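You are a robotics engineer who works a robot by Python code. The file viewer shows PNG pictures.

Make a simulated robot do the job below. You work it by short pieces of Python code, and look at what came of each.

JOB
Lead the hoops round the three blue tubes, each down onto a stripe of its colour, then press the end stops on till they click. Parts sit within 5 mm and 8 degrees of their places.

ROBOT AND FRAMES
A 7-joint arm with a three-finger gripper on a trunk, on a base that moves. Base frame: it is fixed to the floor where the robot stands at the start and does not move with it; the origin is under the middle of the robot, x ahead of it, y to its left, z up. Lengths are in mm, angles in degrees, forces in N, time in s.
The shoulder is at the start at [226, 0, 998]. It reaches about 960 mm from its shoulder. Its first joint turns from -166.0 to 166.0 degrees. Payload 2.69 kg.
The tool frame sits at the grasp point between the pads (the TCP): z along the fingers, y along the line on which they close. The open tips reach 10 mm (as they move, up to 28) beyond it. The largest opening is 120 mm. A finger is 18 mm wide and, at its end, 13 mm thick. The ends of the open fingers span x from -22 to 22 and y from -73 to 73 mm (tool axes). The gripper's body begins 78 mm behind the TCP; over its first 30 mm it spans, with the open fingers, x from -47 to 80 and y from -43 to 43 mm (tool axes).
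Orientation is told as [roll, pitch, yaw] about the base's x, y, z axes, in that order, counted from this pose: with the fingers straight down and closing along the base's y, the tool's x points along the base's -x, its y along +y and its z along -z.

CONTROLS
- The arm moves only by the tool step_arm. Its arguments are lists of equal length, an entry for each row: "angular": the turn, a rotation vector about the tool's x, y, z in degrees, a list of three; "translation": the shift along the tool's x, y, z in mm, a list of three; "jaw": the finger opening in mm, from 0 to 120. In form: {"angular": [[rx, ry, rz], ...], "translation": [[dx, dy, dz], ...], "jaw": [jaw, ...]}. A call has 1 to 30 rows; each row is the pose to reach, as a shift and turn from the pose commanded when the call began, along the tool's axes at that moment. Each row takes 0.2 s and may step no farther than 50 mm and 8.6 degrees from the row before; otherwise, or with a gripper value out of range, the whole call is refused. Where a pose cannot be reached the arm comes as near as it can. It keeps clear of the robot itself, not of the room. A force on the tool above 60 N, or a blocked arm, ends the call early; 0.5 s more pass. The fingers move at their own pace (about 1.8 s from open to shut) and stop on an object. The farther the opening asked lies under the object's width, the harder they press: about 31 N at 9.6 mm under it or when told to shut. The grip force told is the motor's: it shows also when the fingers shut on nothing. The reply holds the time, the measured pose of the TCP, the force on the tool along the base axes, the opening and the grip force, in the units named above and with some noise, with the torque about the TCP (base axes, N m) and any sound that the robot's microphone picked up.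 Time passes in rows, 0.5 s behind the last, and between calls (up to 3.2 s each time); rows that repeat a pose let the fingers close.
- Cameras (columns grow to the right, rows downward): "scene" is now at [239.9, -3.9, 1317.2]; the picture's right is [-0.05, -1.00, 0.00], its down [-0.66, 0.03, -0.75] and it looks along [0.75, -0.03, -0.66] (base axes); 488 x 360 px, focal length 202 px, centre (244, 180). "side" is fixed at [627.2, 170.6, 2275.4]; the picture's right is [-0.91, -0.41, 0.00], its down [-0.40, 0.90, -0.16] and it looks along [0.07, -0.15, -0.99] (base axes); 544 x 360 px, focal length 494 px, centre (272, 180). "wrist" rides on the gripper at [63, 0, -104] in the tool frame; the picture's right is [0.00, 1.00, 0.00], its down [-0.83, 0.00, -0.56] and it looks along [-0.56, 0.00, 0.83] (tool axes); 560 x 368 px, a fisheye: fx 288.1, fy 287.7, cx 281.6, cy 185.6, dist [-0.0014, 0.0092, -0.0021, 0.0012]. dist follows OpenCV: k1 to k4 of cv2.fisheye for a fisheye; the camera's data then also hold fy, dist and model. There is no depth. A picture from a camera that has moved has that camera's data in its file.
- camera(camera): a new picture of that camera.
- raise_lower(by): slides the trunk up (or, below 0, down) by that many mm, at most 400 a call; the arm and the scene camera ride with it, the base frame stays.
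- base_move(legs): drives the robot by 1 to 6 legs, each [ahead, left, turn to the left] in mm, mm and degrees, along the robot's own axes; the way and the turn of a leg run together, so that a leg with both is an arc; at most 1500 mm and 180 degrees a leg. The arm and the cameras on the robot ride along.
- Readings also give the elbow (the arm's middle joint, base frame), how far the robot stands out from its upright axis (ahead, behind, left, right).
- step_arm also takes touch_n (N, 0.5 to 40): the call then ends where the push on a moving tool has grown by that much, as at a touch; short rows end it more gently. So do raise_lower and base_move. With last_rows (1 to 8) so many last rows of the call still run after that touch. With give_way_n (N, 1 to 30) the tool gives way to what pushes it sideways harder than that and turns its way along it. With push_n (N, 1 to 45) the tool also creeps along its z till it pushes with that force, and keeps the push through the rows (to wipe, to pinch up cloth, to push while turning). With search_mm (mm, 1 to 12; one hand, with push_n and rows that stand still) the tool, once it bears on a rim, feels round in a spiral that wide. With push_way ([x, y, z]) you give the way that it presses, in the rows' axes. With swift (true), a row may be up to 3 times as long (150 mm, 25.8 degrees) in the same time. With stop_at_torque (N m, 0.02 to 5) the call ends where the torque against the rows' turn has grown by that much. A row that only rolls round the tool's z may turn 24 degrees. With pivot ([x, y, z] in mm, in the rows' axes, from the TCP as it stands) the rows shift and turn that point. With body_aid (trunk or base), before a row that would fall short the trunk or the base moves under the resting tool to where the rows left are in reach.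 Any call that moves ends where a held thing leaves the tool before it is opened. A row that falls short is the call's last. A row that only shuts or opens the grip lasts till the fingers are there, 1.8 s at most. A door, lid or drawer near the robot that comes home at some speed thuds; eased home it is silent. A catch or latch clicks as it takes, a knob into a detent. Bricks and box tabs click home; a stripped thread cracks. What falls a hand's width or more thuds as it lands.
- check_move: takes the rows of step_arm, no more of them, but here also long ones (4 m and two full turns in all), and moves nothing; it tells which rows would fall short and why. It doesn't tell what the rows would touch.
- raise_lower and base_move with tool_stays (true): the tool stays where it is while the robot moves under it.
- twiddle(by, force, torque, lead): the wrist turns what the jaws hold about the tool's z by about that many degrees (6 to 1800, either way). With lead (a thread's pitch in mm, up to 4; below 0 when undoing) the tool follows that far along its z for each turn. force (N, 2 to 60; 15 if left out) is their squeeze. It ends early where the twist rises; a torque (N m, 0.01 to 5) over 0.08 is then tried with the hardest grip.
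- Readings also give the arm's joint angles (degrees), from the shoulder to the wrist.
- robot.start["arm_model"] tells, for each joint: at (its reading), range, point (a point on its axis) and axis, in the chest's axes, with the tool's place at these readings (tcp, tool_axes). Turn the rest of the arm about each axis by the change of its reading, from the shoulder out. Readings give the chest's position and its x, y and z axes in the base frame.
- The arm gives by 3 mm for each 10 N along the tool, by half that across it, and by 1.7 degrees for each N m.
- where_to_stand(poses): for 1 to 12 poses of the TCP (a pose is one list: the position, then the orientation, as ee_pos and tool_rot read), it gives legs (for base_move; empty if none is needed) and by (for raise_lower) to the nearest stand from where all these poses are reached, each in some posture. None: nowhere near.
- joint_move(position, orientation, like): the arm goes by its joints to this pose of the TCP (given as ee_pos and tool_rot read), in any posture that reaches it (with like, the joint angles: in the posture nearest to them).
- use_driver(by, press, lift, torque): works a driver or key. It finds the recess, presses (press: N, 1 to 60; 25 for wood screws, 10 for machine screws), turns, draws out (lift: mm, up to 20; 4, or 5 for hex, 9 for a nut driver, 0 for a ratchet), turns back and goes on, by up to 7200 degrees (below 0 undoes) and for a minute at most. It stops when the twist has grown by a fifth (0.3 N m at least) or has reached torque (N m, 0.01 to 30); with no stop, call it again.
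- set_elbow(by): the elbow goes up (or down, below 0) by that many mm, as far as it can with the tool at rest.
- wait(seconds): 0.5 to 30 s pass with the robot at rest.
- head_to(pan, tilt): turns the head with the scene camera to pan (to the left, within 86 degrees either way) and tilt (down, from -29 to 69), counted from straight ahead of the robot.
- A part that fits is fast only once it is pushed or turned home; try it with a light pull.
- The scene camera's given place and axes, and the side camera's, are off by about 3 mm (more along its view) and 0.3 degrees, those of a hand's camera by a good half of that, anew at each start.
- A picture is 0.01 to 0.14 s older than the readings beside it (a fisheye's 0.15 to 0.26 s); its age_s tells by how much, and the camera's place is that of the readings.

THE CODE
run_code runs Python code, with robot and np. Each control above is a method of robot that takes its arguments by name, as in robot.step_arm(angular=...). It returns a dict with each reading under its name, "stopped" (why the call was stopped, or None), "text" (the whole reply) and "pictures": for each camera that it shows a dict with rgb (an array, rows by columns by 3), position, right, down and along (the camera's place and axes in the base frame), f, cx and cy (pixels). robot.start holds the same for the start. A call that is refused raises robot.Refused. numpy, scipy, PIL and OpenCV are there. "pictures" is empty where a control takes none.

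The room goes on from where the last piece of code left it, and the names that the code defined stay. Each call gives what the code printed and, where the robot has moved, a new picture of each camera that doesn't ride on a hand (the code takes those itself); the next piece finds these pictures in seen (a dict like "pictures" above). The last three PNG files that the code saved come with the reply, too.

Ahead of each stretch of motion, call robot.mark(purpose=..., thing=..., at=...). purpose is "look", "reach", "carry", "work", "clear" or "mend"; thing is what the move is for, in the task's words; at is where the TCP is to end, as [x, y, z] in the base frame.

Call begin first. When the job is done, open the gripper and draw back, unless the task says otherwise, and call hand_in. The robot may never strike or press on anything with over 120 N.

Request:
begin()

```text
The code runs in /workdir/runs/start0.
time: 0.0
ee_pos: [507.1, 216.5, 1000.8]
tool_rot: [0.0, 0.0, 0.1]
contact_force: [-0.5, -0.6, 0.1]
moment: [-0.01, -0.01, 0.04]
finger_gap: 119.8
gripper_force: 0.1
joint angles: [22.8, 101.1, -57.1, 118.9, -62.7, 111.9, -75.2]
elbow: [560.0, -108.7, 1085.2]
trunk travel left (down, up): [-575.0, 38.0]
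robot x, y, heading: [-2.6, -2.1, 0.1]
stands out: [629.0, 306.0, 306.0, 306.0]
chest position: [125.1, -0.0, 998.3]
chest axes: [[1.0, 0.0, 0.0], [0.0, 1.0, 0.0], [0.0, 0.0, 1.0]]
head pan, tilt: [-2.6, 41.4]
at 0 s; pictures: scene, side
```

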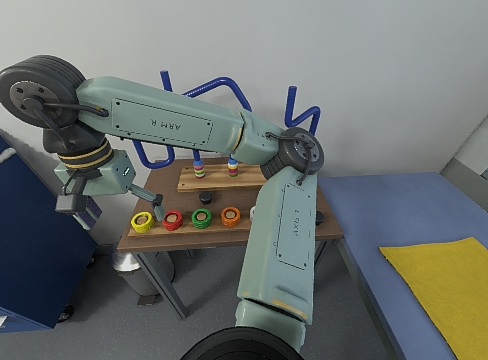

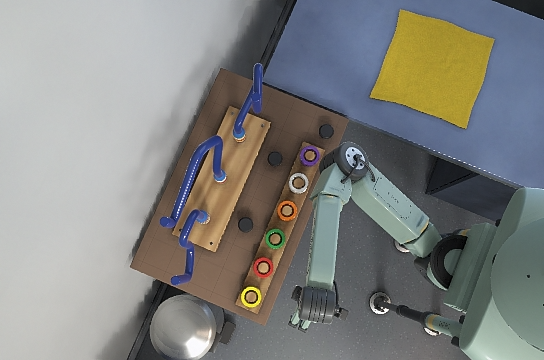

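```python
from PIL import Image
import cv2, json
print(robot.start.keys())
print(robot.start['arm_model'])
def save(p, name, scale=3, crop=None):
    im = Image.fromarray(p['rgb'] if isinstance(p,dict) else p)
    if crop: im = im.crop(crop)
    im = im.resize((int(im.width*scale), int(im.height*scale)), Image.LANCZOS)
    im.save(name)
P = robot.start['pictures']
for k,v in P.items():
    print(k, {a:b for a,b in v.items() if a!='rgb'})
w = robot.camera(camera='wrist')
print(w['text'])
wp = w['pictures']['wrist']
print({a:b for a,b in wp.items() if a!='rgb'})
save(P['scene'],'scene.png',5,(100,50,350,270))
save(P['side'],'side.png',4,(110,50,370,340))
save(wp,'wrist.png',2)
```

```text
dict_keys(['stopped', 'text', 'time', 'ee_pos', 'tool_rot', 'contact_force', 'moment', 'finger_gap', 'gripper_force', 'joint angles', 'elbow', 'trunk travel left (down, up)', 'robot x, y, heading', 'stands out', 'chest position', 'chest axes', 'head pan, tilt', 'pictures', 'arm_model'])
{'at': [22.76, 101.08, -57.13, 118.9, -62.7, 111.93, -75.19], 'range': [[-164.0, 164.0], [-66.0, 124.0], [-147.0, 147.0], [2.0, 147.0], [-164.0, 164.0], [-115.0, 115.0], [-172.0, 172.0]], 'point': [[100.0, 0.0, 100.0], [100.0, 0.0, 0.0], [197.7, -41.0, 20.7], [433.9, -107.9, 87.9], [438.4, -2.4, 146.0], [380.4, 217.1, 237.4], [380.4, 217.1, 167.4]], 'axis': [[0.0, 0.0, -1.0], [-0.3869, -0.9221, 0.0], [0.905, -0.3797, 0.1921], [-0.3587, -0.438, 0.8243], [-0.237, 0.8969, 0.3734], [-0.9668, -0.2555, 0.0], [0.0, -0.0001, -1.0]], 'slides': [False, False, False, False, False, False, False], 'tcp': [380.4, 217.1, 2.0], 'tool_axes': [[-1.0, 0.0001, 0.0], [0.0001, 1.0, -0.0001], [0.0, -0.0001, -1.0]]}
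scene {'position': array([ 239.9,   -3.9, 1317.2]), 'right': array([-0.0461, -0.9989,  0.    ]), 'down': array([-0.6607,  0.0305, -0.75  ]), 'along': array([ 0.7492, -0.0345, -0.6614]), 'f': 201.7, 'cx': 244.0, 'cy': 180.0, 'age_s': 0.032}
wrist {'position': array([ 444.4,  217.4, 1103.9]), 'right': array([-4.5e-03,  1.0e+00,  5.0e-04]), 'down': array([0.8309, 0.0034, 0.5564]), 'along': array([ 0.5564,  0.0029, -0.8309]), 'f': 288.1, 'cx': 281.6, 'cy': 185.6, 'fy': 287.7, 'dist': array([-0.0014,  0.0092, -0.0021,  0.0012]), 'model': 'fisheye', 'age_s': 0.17}
side {'position': array([ 627.2,  170.6, 2275.4]), 'right': array([-0.9143, -0.405 ,  0.    ]), 'down': array([-0.3997,  0.9024, -0.1608]), 'along': array([ 0.0651, -0.147 , -0.987 ]), 'f': 494.5, 'cx': 272.0, 'cy': 180.0, 'age_s': 0.075}
taken
{'position': array([ 444.4,  217.4, 1103.9]), 'right': array([-4.5e-03,  1.0e+00,  5.0e-04]), 'down': array([0.8309, 0.0034, 0.5564]), 'along': array([ 0.5564,  0.0029, -0.8309]), 'f': 288.1, 'cx': 281.6, 'cy': 185.6, 'fy': 287.7, 'dist': array([-0.0014,  0.0092, -0.0021,  0.0012]), 'model': 'fisheye', 'age_s': 0.17}
at 0 s; pictures: scene.png, side.png, wrist.png
```

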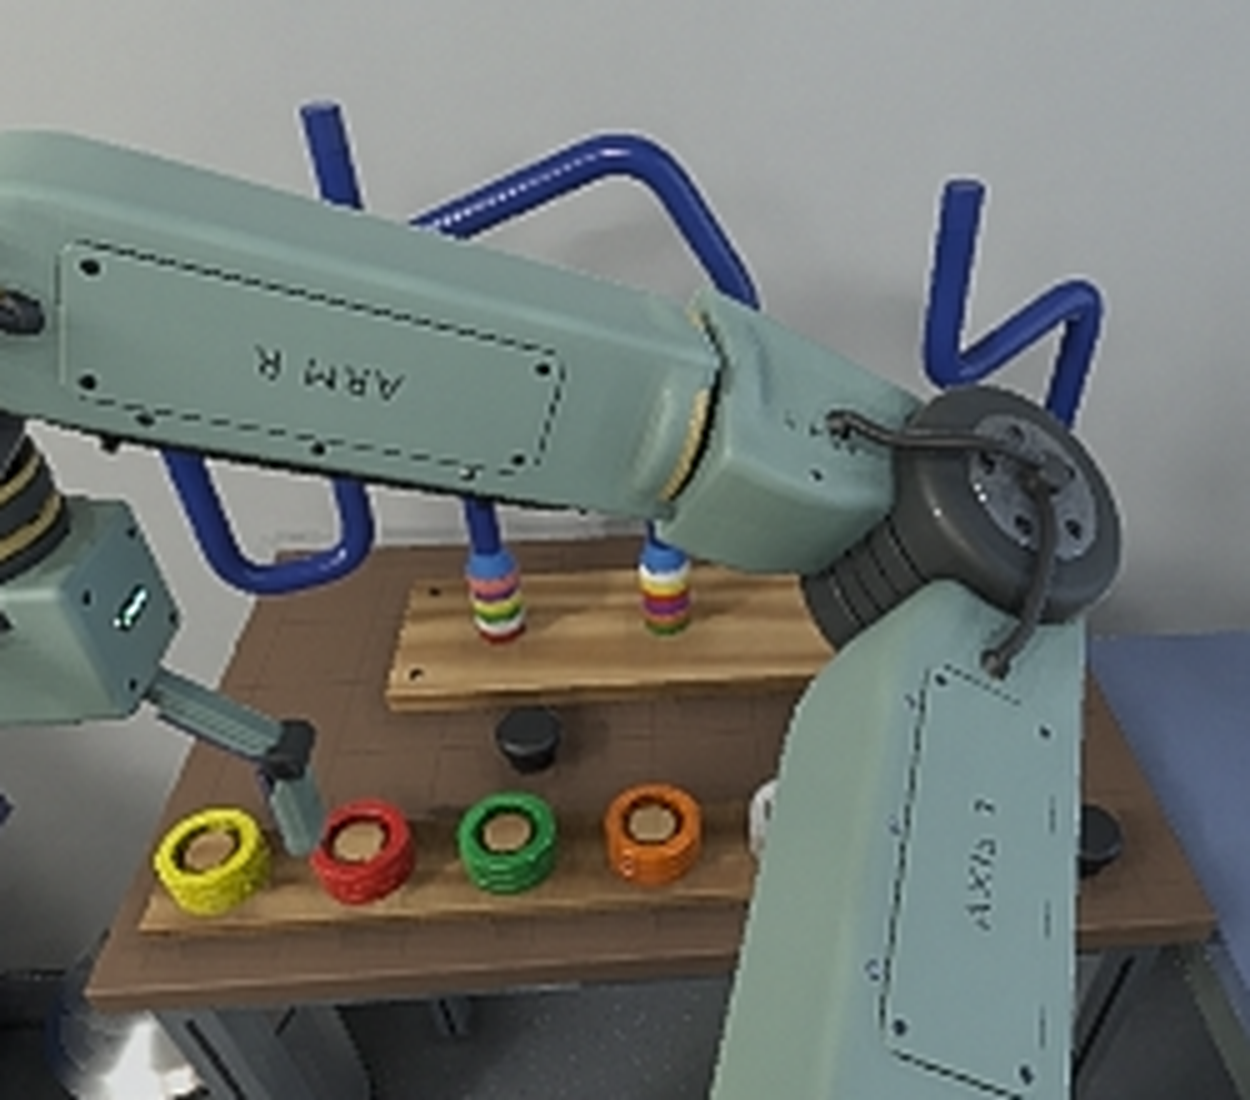

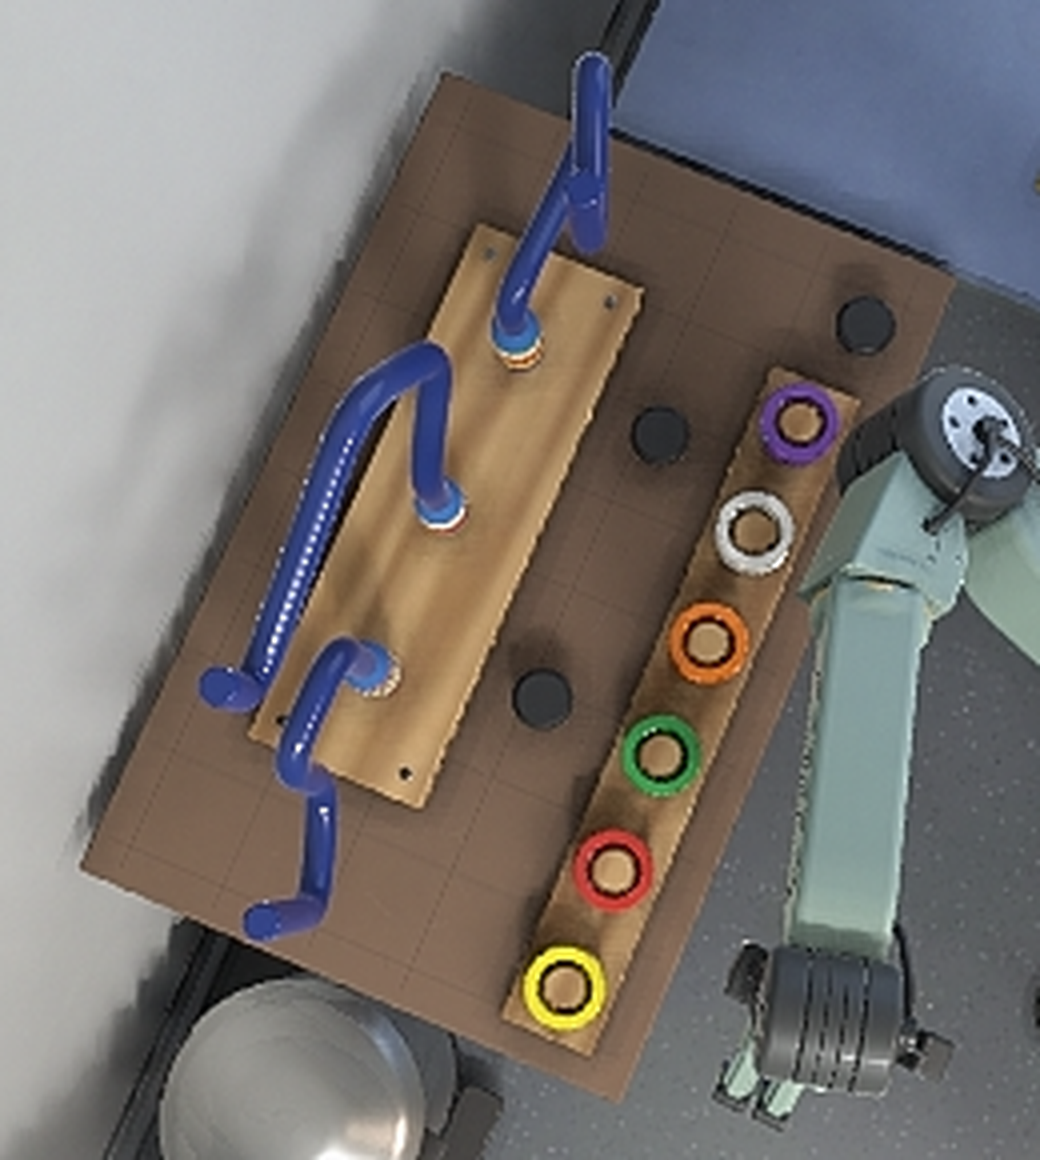

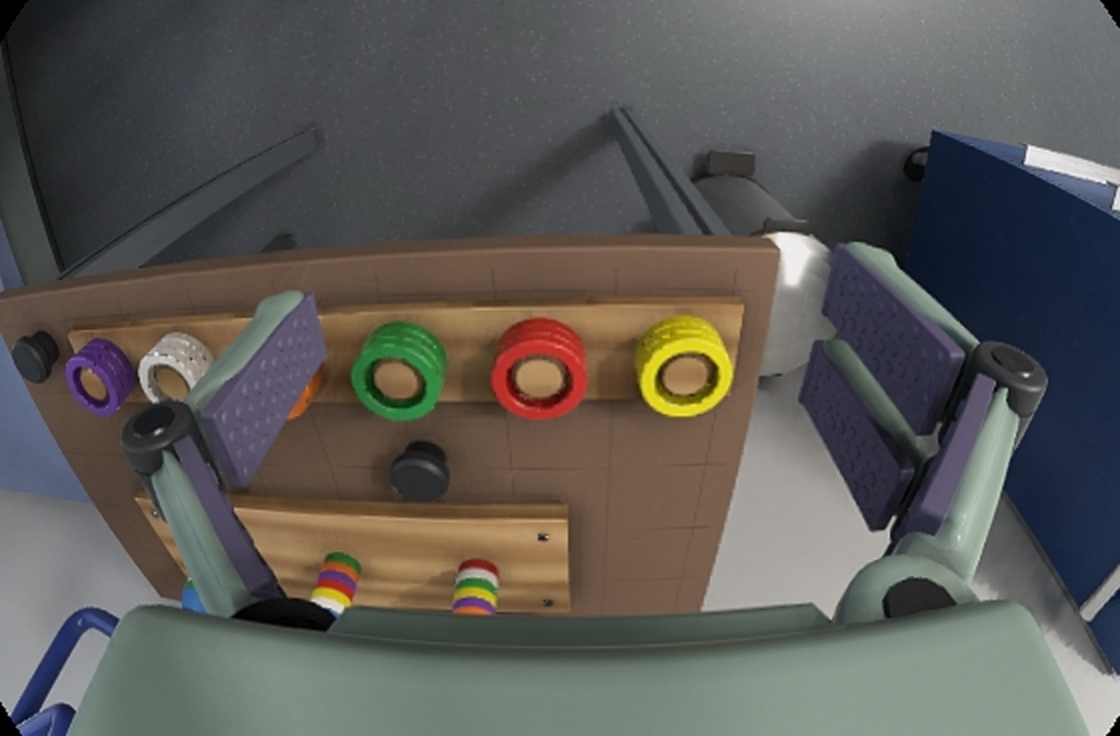

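```python
save(wp,'wrist.png',8,(160,145,380,315))
save(P['scene'],'scene.png',10,(120,140,260,245))
save(wp,'wrist2.png',8,(0,145,190,368))
```

```text
at 0 s; pictures: wrist.png, scene.png, wrist2.png
```

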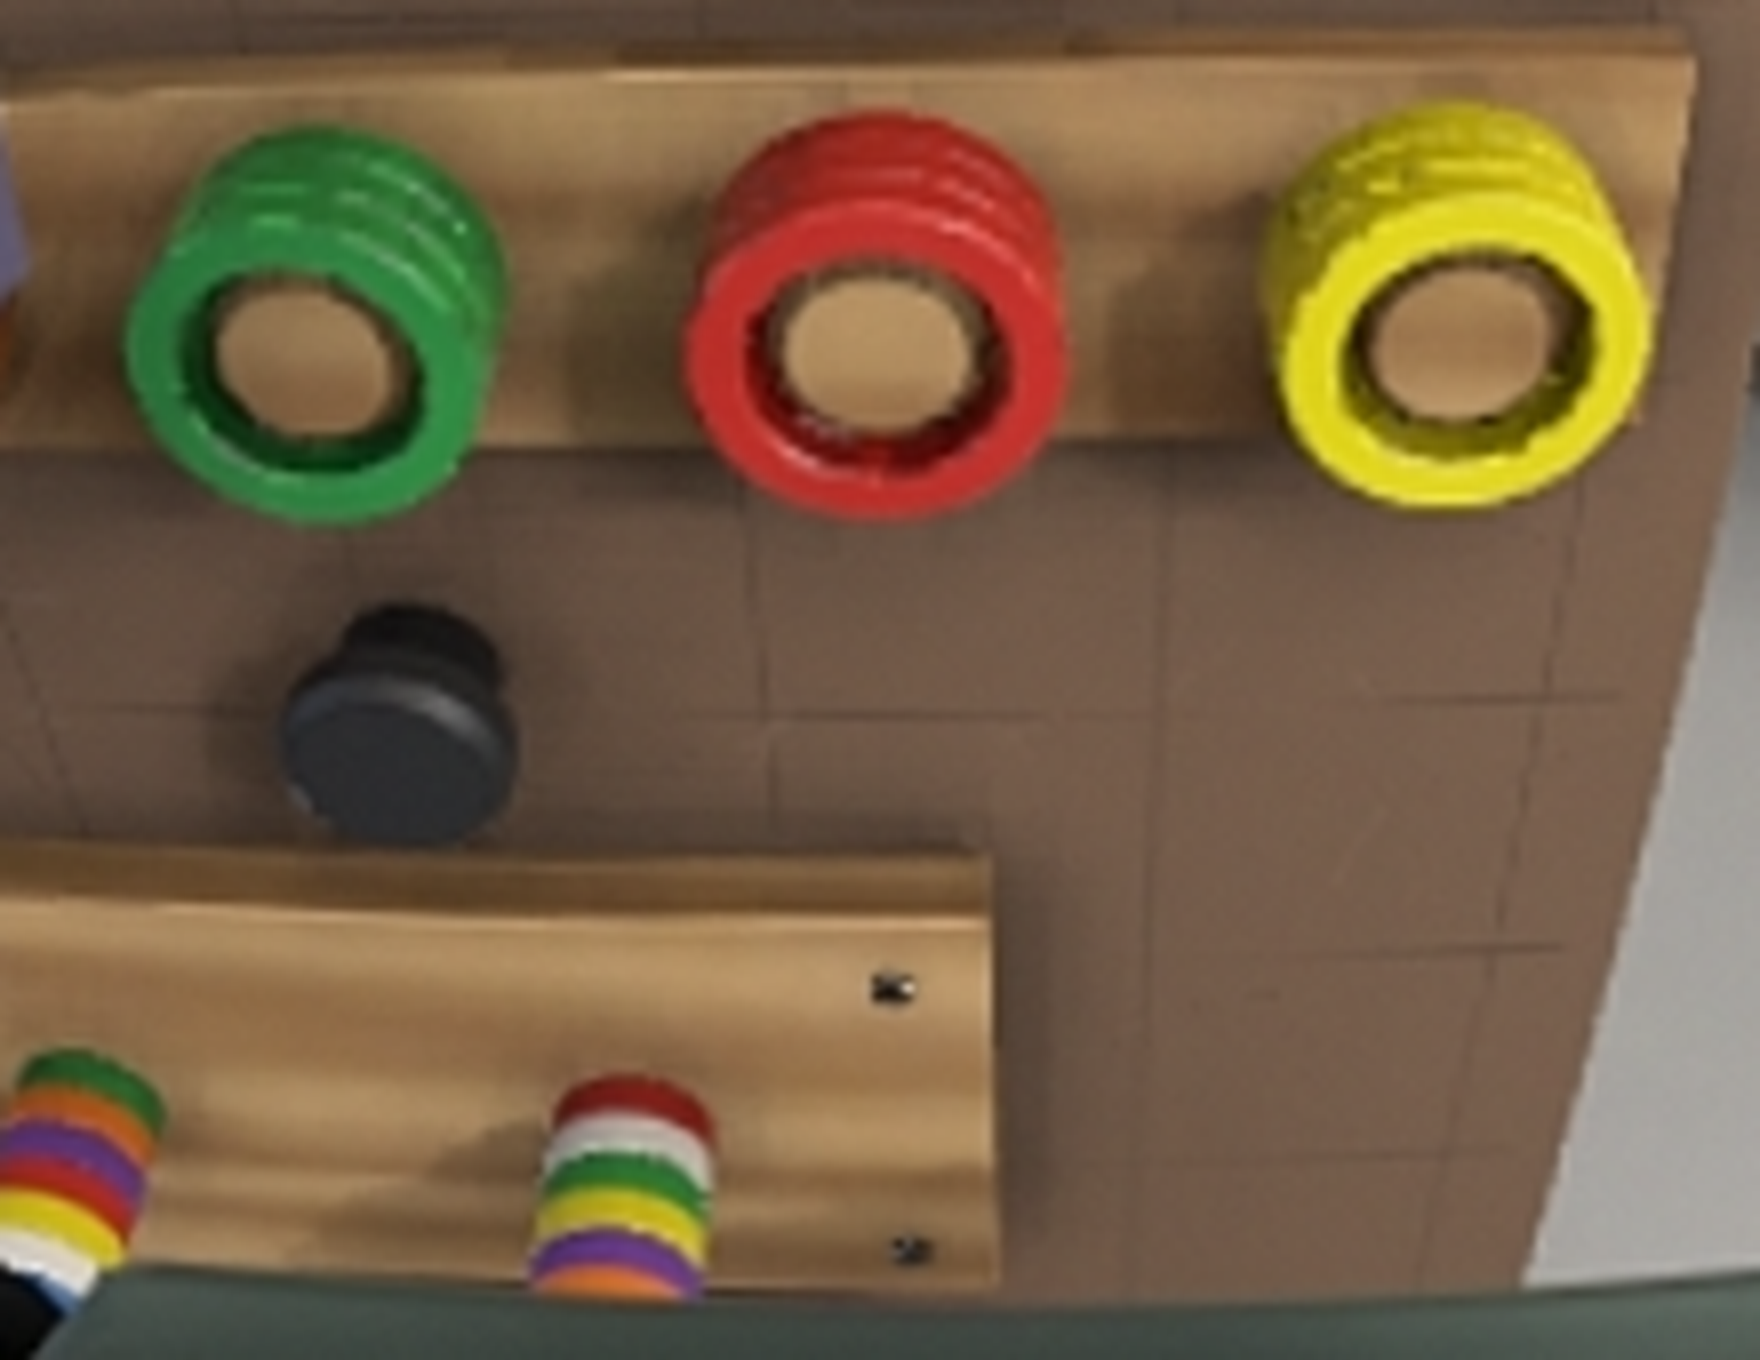

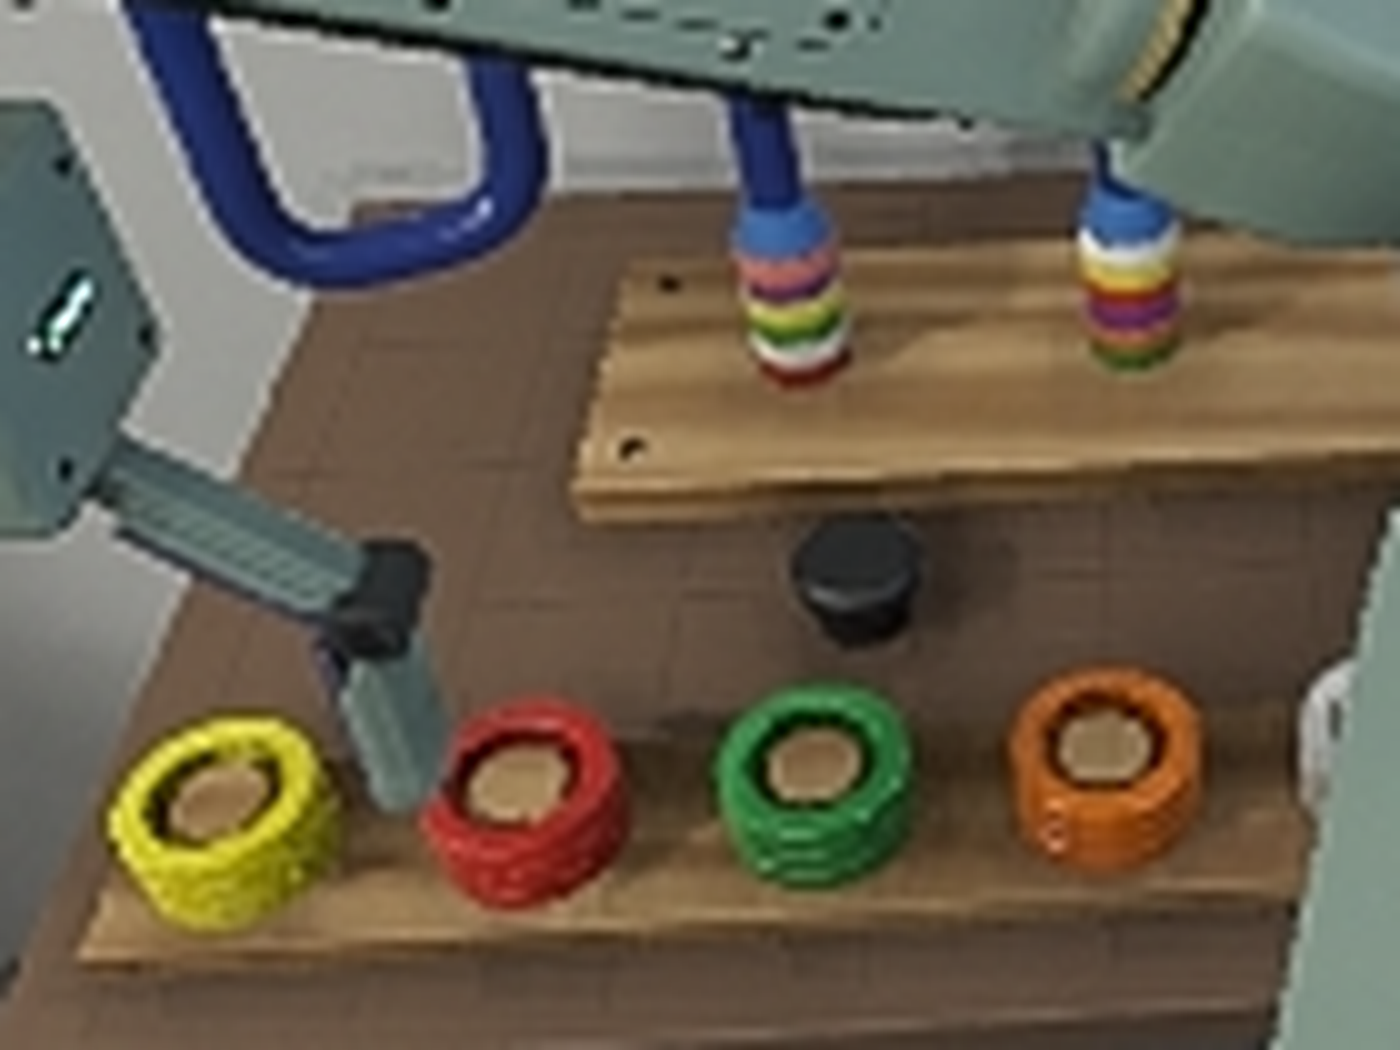

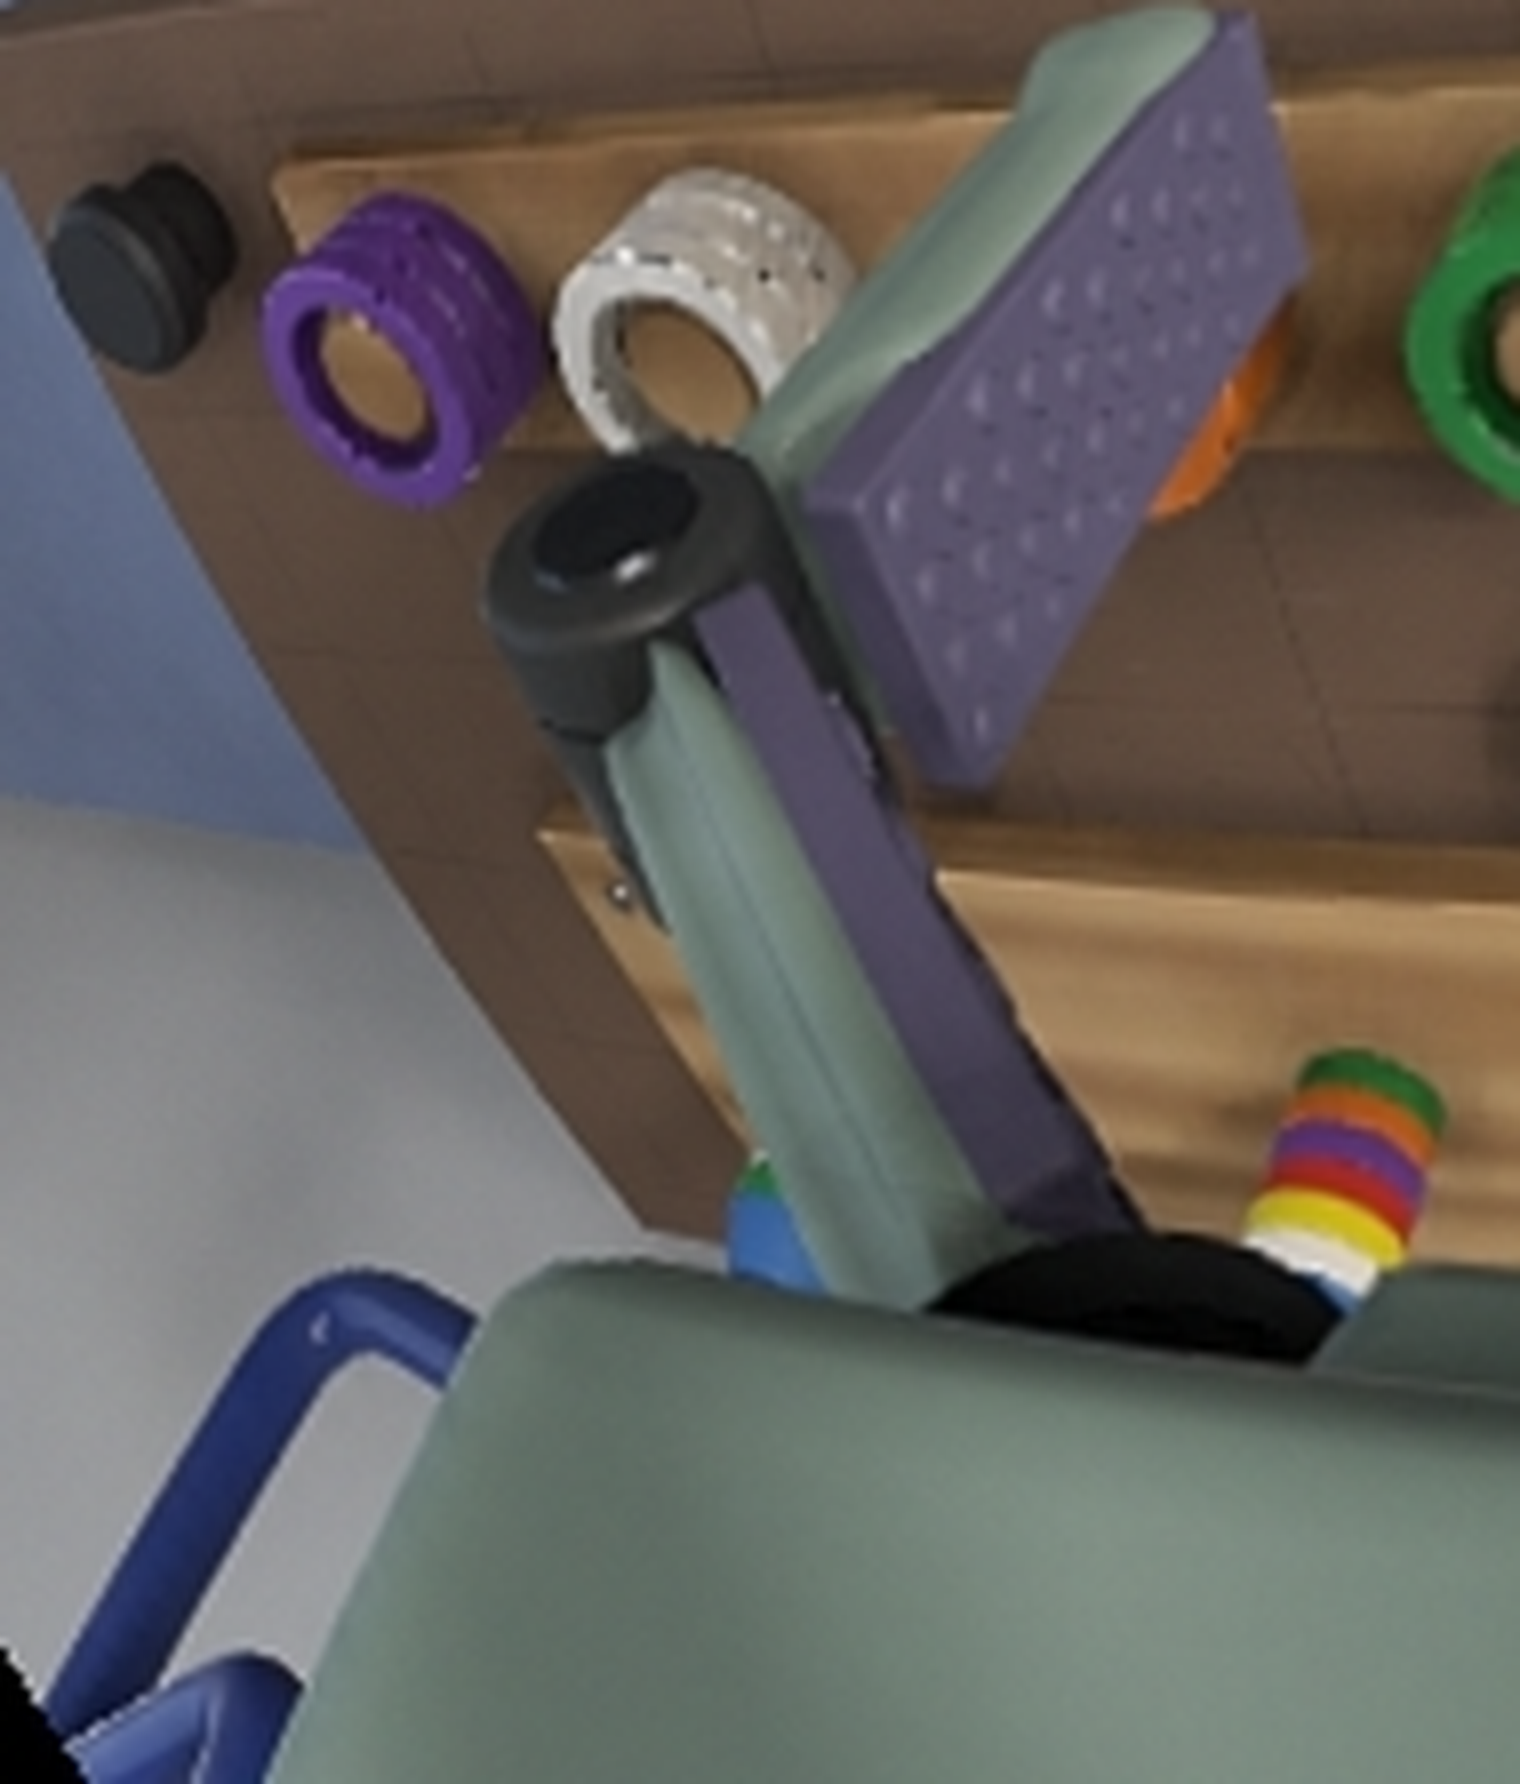

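```python
from scipy.spatial.transform import Rotation as Rot
from scipy.optimize import least_squares
def proj(c, X):
    X=np.atleast_2d(np.asarray(X,float))-c['position']
    x=X@c['right']; y=X@c['down']; z=X@c['along']
    if c.get('model')=='fisheye':
        r=np.hypot(x,y); th=np.arctan2(r,z); k=c['dist']
        td=th*(1+k[0]*th**2+k[1]*th**4+k[2]*th**6+k[3]*th**8)
        s=td/np.maximum(r,1e-9)
        return np.stack([c['cx']+c['f']*x*s, c['cy']+c['fy']*y*s],-1)
    return np.stack([c['cx']+c['f']*x/z, c['cy']+c['f']*y/z],-1)
def ray(c,uv):
    uv=np.atleast_2d(np.asarray(uv,float))
    a=(uv[:,0]-c['cx'])/c['f']; b=(uv[:,1]-c['cy'])/c.get('fy',c['f'])
    if c.get('model')=='fisheye':
        td=np.hypot(a,b); th=td.copy(); k=c['dist']
        for _ in range(10):
            th=td/(1+k[0]*th**2+k[1]*th**4+k[2]*th**6+k[3]*th**8)
        s=np.sin(th)/np.maximum(td,1e-9)
        d=np.stack([a*s,b*s,np.cos(th)],-1)
    else:
        d=np.stack([a,b,np.ones_like(a)],-1)
    D=d@np.stack([c['right'],c['down'],c['along']])
    return D/np.linalg.norm(D,axis=1,keepdims=True)
def tri(*obs):
    A=np.zeros((3,3)); b=np.zeros(3)
    for c,uv in obs:
        d=ray(c,uv)[0]; M=np.eye(3)-np.outer(d,d); A+=M; b+=M@c['position']
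    X=np.linalg.solve(A,b)
    r=least_squares(lambda X: np.concatenate([proj(c,X)[0]-np.array(uv) for c,uv in obs]),X)
    return r.x.round(1), r.fun.round(1)
def onz(c,uv,z):
    d=ray(c,uv)[0]; return c['position']+d*(z-c['position'][2])/d[2]
def avg(cam,n=8):
    ps=[robot.camera(camera=cam)['pictures'][cam] for _ in range(n)]
    p=dict(ps[-1]); p['rgb']=np.mean([q['rgb'].astype(float) for q in ps],0).round().astype(np.uint8)
    for k in ['position','right','down','along']:
        p[k]=np.mean([q[k] for q in ps],0)
    return p
S0=avg('scene'); D0=avg('side'); W0=avg('wrist')
for c in (S0,D0,W0): print({a:b for a,b in c.items() if a!='rgb'})
sd=lambda x,y:(110+x/4,50+y/4)
sc=lambda x,y:(120+x/10,140+y/10)
s5=lambda x,y:(100+x/5,50+y/5)
wr=lambda x,y:(160+x/8,145+y/8)
print('yellow peg',tri((D0,sd(565,988)),(S0,sc(222,800)),(W0,wr(1462,343))))
print('red peg',tri((D0,sd(612,870)),(S0,sc(520,783)),(W0,wr(878,352))))
print('green peg',tri((D0,sd(661,756)),(S0,sc(812,765)),(W0,wr(305,358))))
print('orange peg',tri((D0,sd(708,643)),(S0,sc(1105,745))))
print('stop',tri((D0,sd(542,698)),(S0,sc(857,560)),(W0,wr(398,765))))
print('screw',tri((D0,sd(404,773)),(S0,sc(632,447)),(W0,wr(893,988))))
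print('screw2',tri((D0,sd(283,720)),(S0,sc(668,284)),(W0,wr(910,1250))))
print('table corner',tri((D0,sd(622,1102)),(S0,s5(87,993)),(W0,(778/2,250/2))))
print('tip mid',tri((D0,sd(218,686)),(S0,s5(320,107))))
print('tip right',tri((D0,sd(582,188)),(S0,s5(963,186))))
save(S0,'scene.png',5,(100,50,350,270))
save(D0,'side.png',6,(125,55,290,300))
```

```text
{'position': array([ 239.9,   -3.9, 1317.2]), 'right': array([-0.0461, -0.9989,  0.    ]), 'down': array([-0.6607,  0.0305, -0.75  ]), 'along': array([ 0.7492, -0.0345, -0.6614]), 'f': 201.7, 'cx': 244.0, 'cy': 180.0, 'age_s': 0.032}
{'position': array([ 627.2,  170.6, 2275.4]), 'right': array([-0.9143, -0.405 ,  0.    ]), 'down': array([-0.3997,  0.9024, -0.1608]), 'along': array([ 0.0651, -0.147 , -0.987 ]), 'f': 494.5, 'cx': 272.0, 'cy': 180.0, 'age_s': 0.075}
{'position': array([ 444.4,  217.4, 1103.9]), 'right': array([-4.5e-03,  1.0e+00,  5.0e-04]), 'down': array([0.8309, 0.0034, 0.5564]), 'along': array([ 0.5564,  0.0029, -0.8309]), 'f': 288.1, 'cx': 281.6, 'cy': 185.6, 'fy': 287.7, 'dist': array([-0.0014,  0.0092, -0.0021,  0.0012]), 'model': 'fisheye', 'age_s': 0.17}
yellow peg (array([639.8, 292.6, 816. ]), array([-0.4,  1. , -0.4, -0.8, -0.7, -0.3]))
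red peg (array([644.1, 203.1, 812.5]), array([-0.8,  1. , -0.2, -0.6, -0.6, -0.3]))
green peg (array([645.6, 112.4, 812.8]), array([-0.9,  0.6, -0.1, -0.3, -0.5, -0.3]))
orange peg (array([645.5,  19.7, 816.2]), array([-0. ,  0.1,  0.1, -0. ]))
stop (array([744.3, 110.1, 803.6]), array([-1.3,  1. , -0.5, -0.3, -1. , -0.4]))
screw (array([813.5, 201.5, 797.4]), array([-0.7,  1.2, -0.1, -0.2, -0.8, -0.2]))
screw2 (array([912.1, 203. , 798.3]), array([-0.7,  1.4,  0.1, -0.1, -0.9, -0.1]))
table corner (array([568.7, 352.3, 779.2]), array([-0.4,  0.8, -0.2, -1.2, -0.5, -0.6]))
tip mid (array([ 881. ,  190.6, 1170.8]), array([-0.1,  0.7,  0.9, -0.2]))
tip right (array([ 819.5, -165.5, 1141.3]), array([-0.1,  0.2,  0.3, -0. ]))
at 0 s; pictures: scene.png, side.png
```

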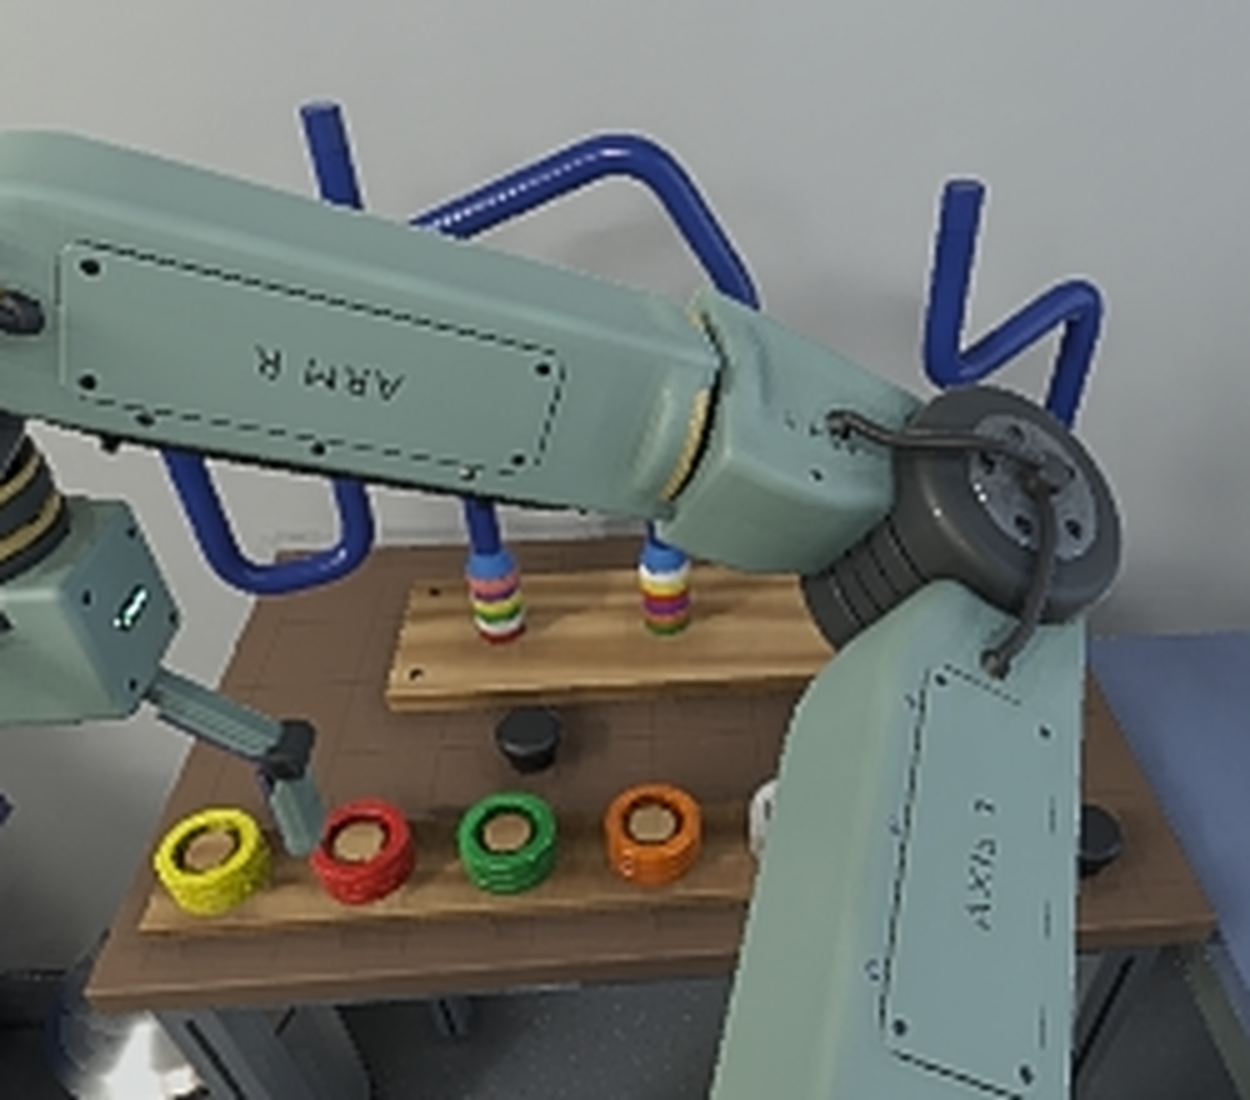

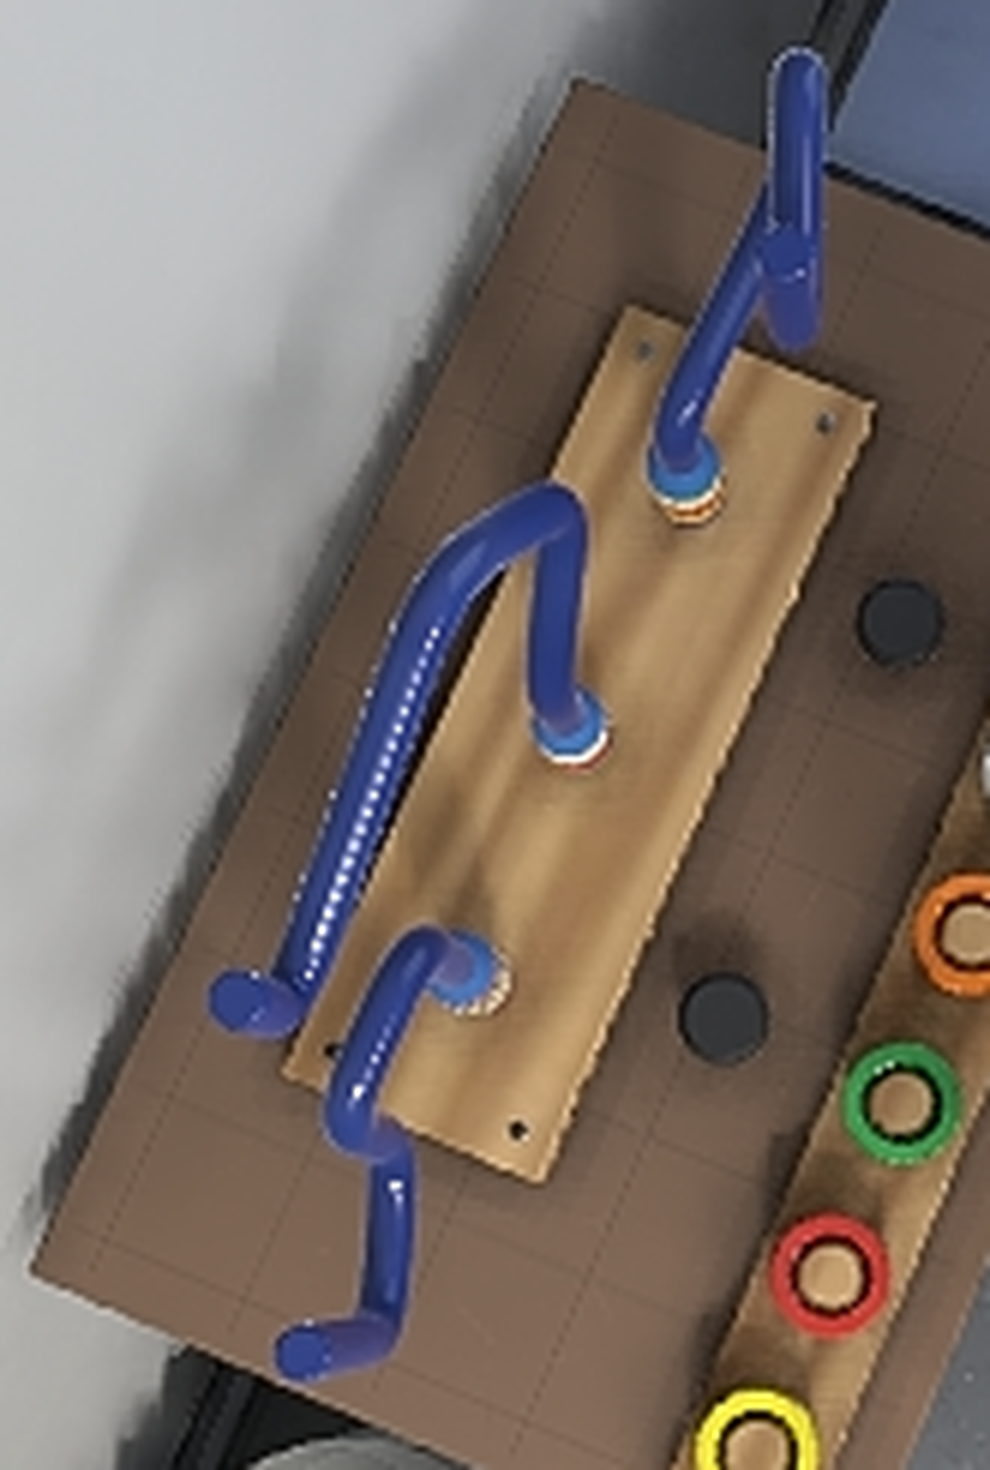

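```python
save(W0,'w1.png',9,(385,110,535,310))
save(W0,'w2.png',9,(50,135,180,320))
```

```text
at 0 s; pictures: w1.png, w2.png
```

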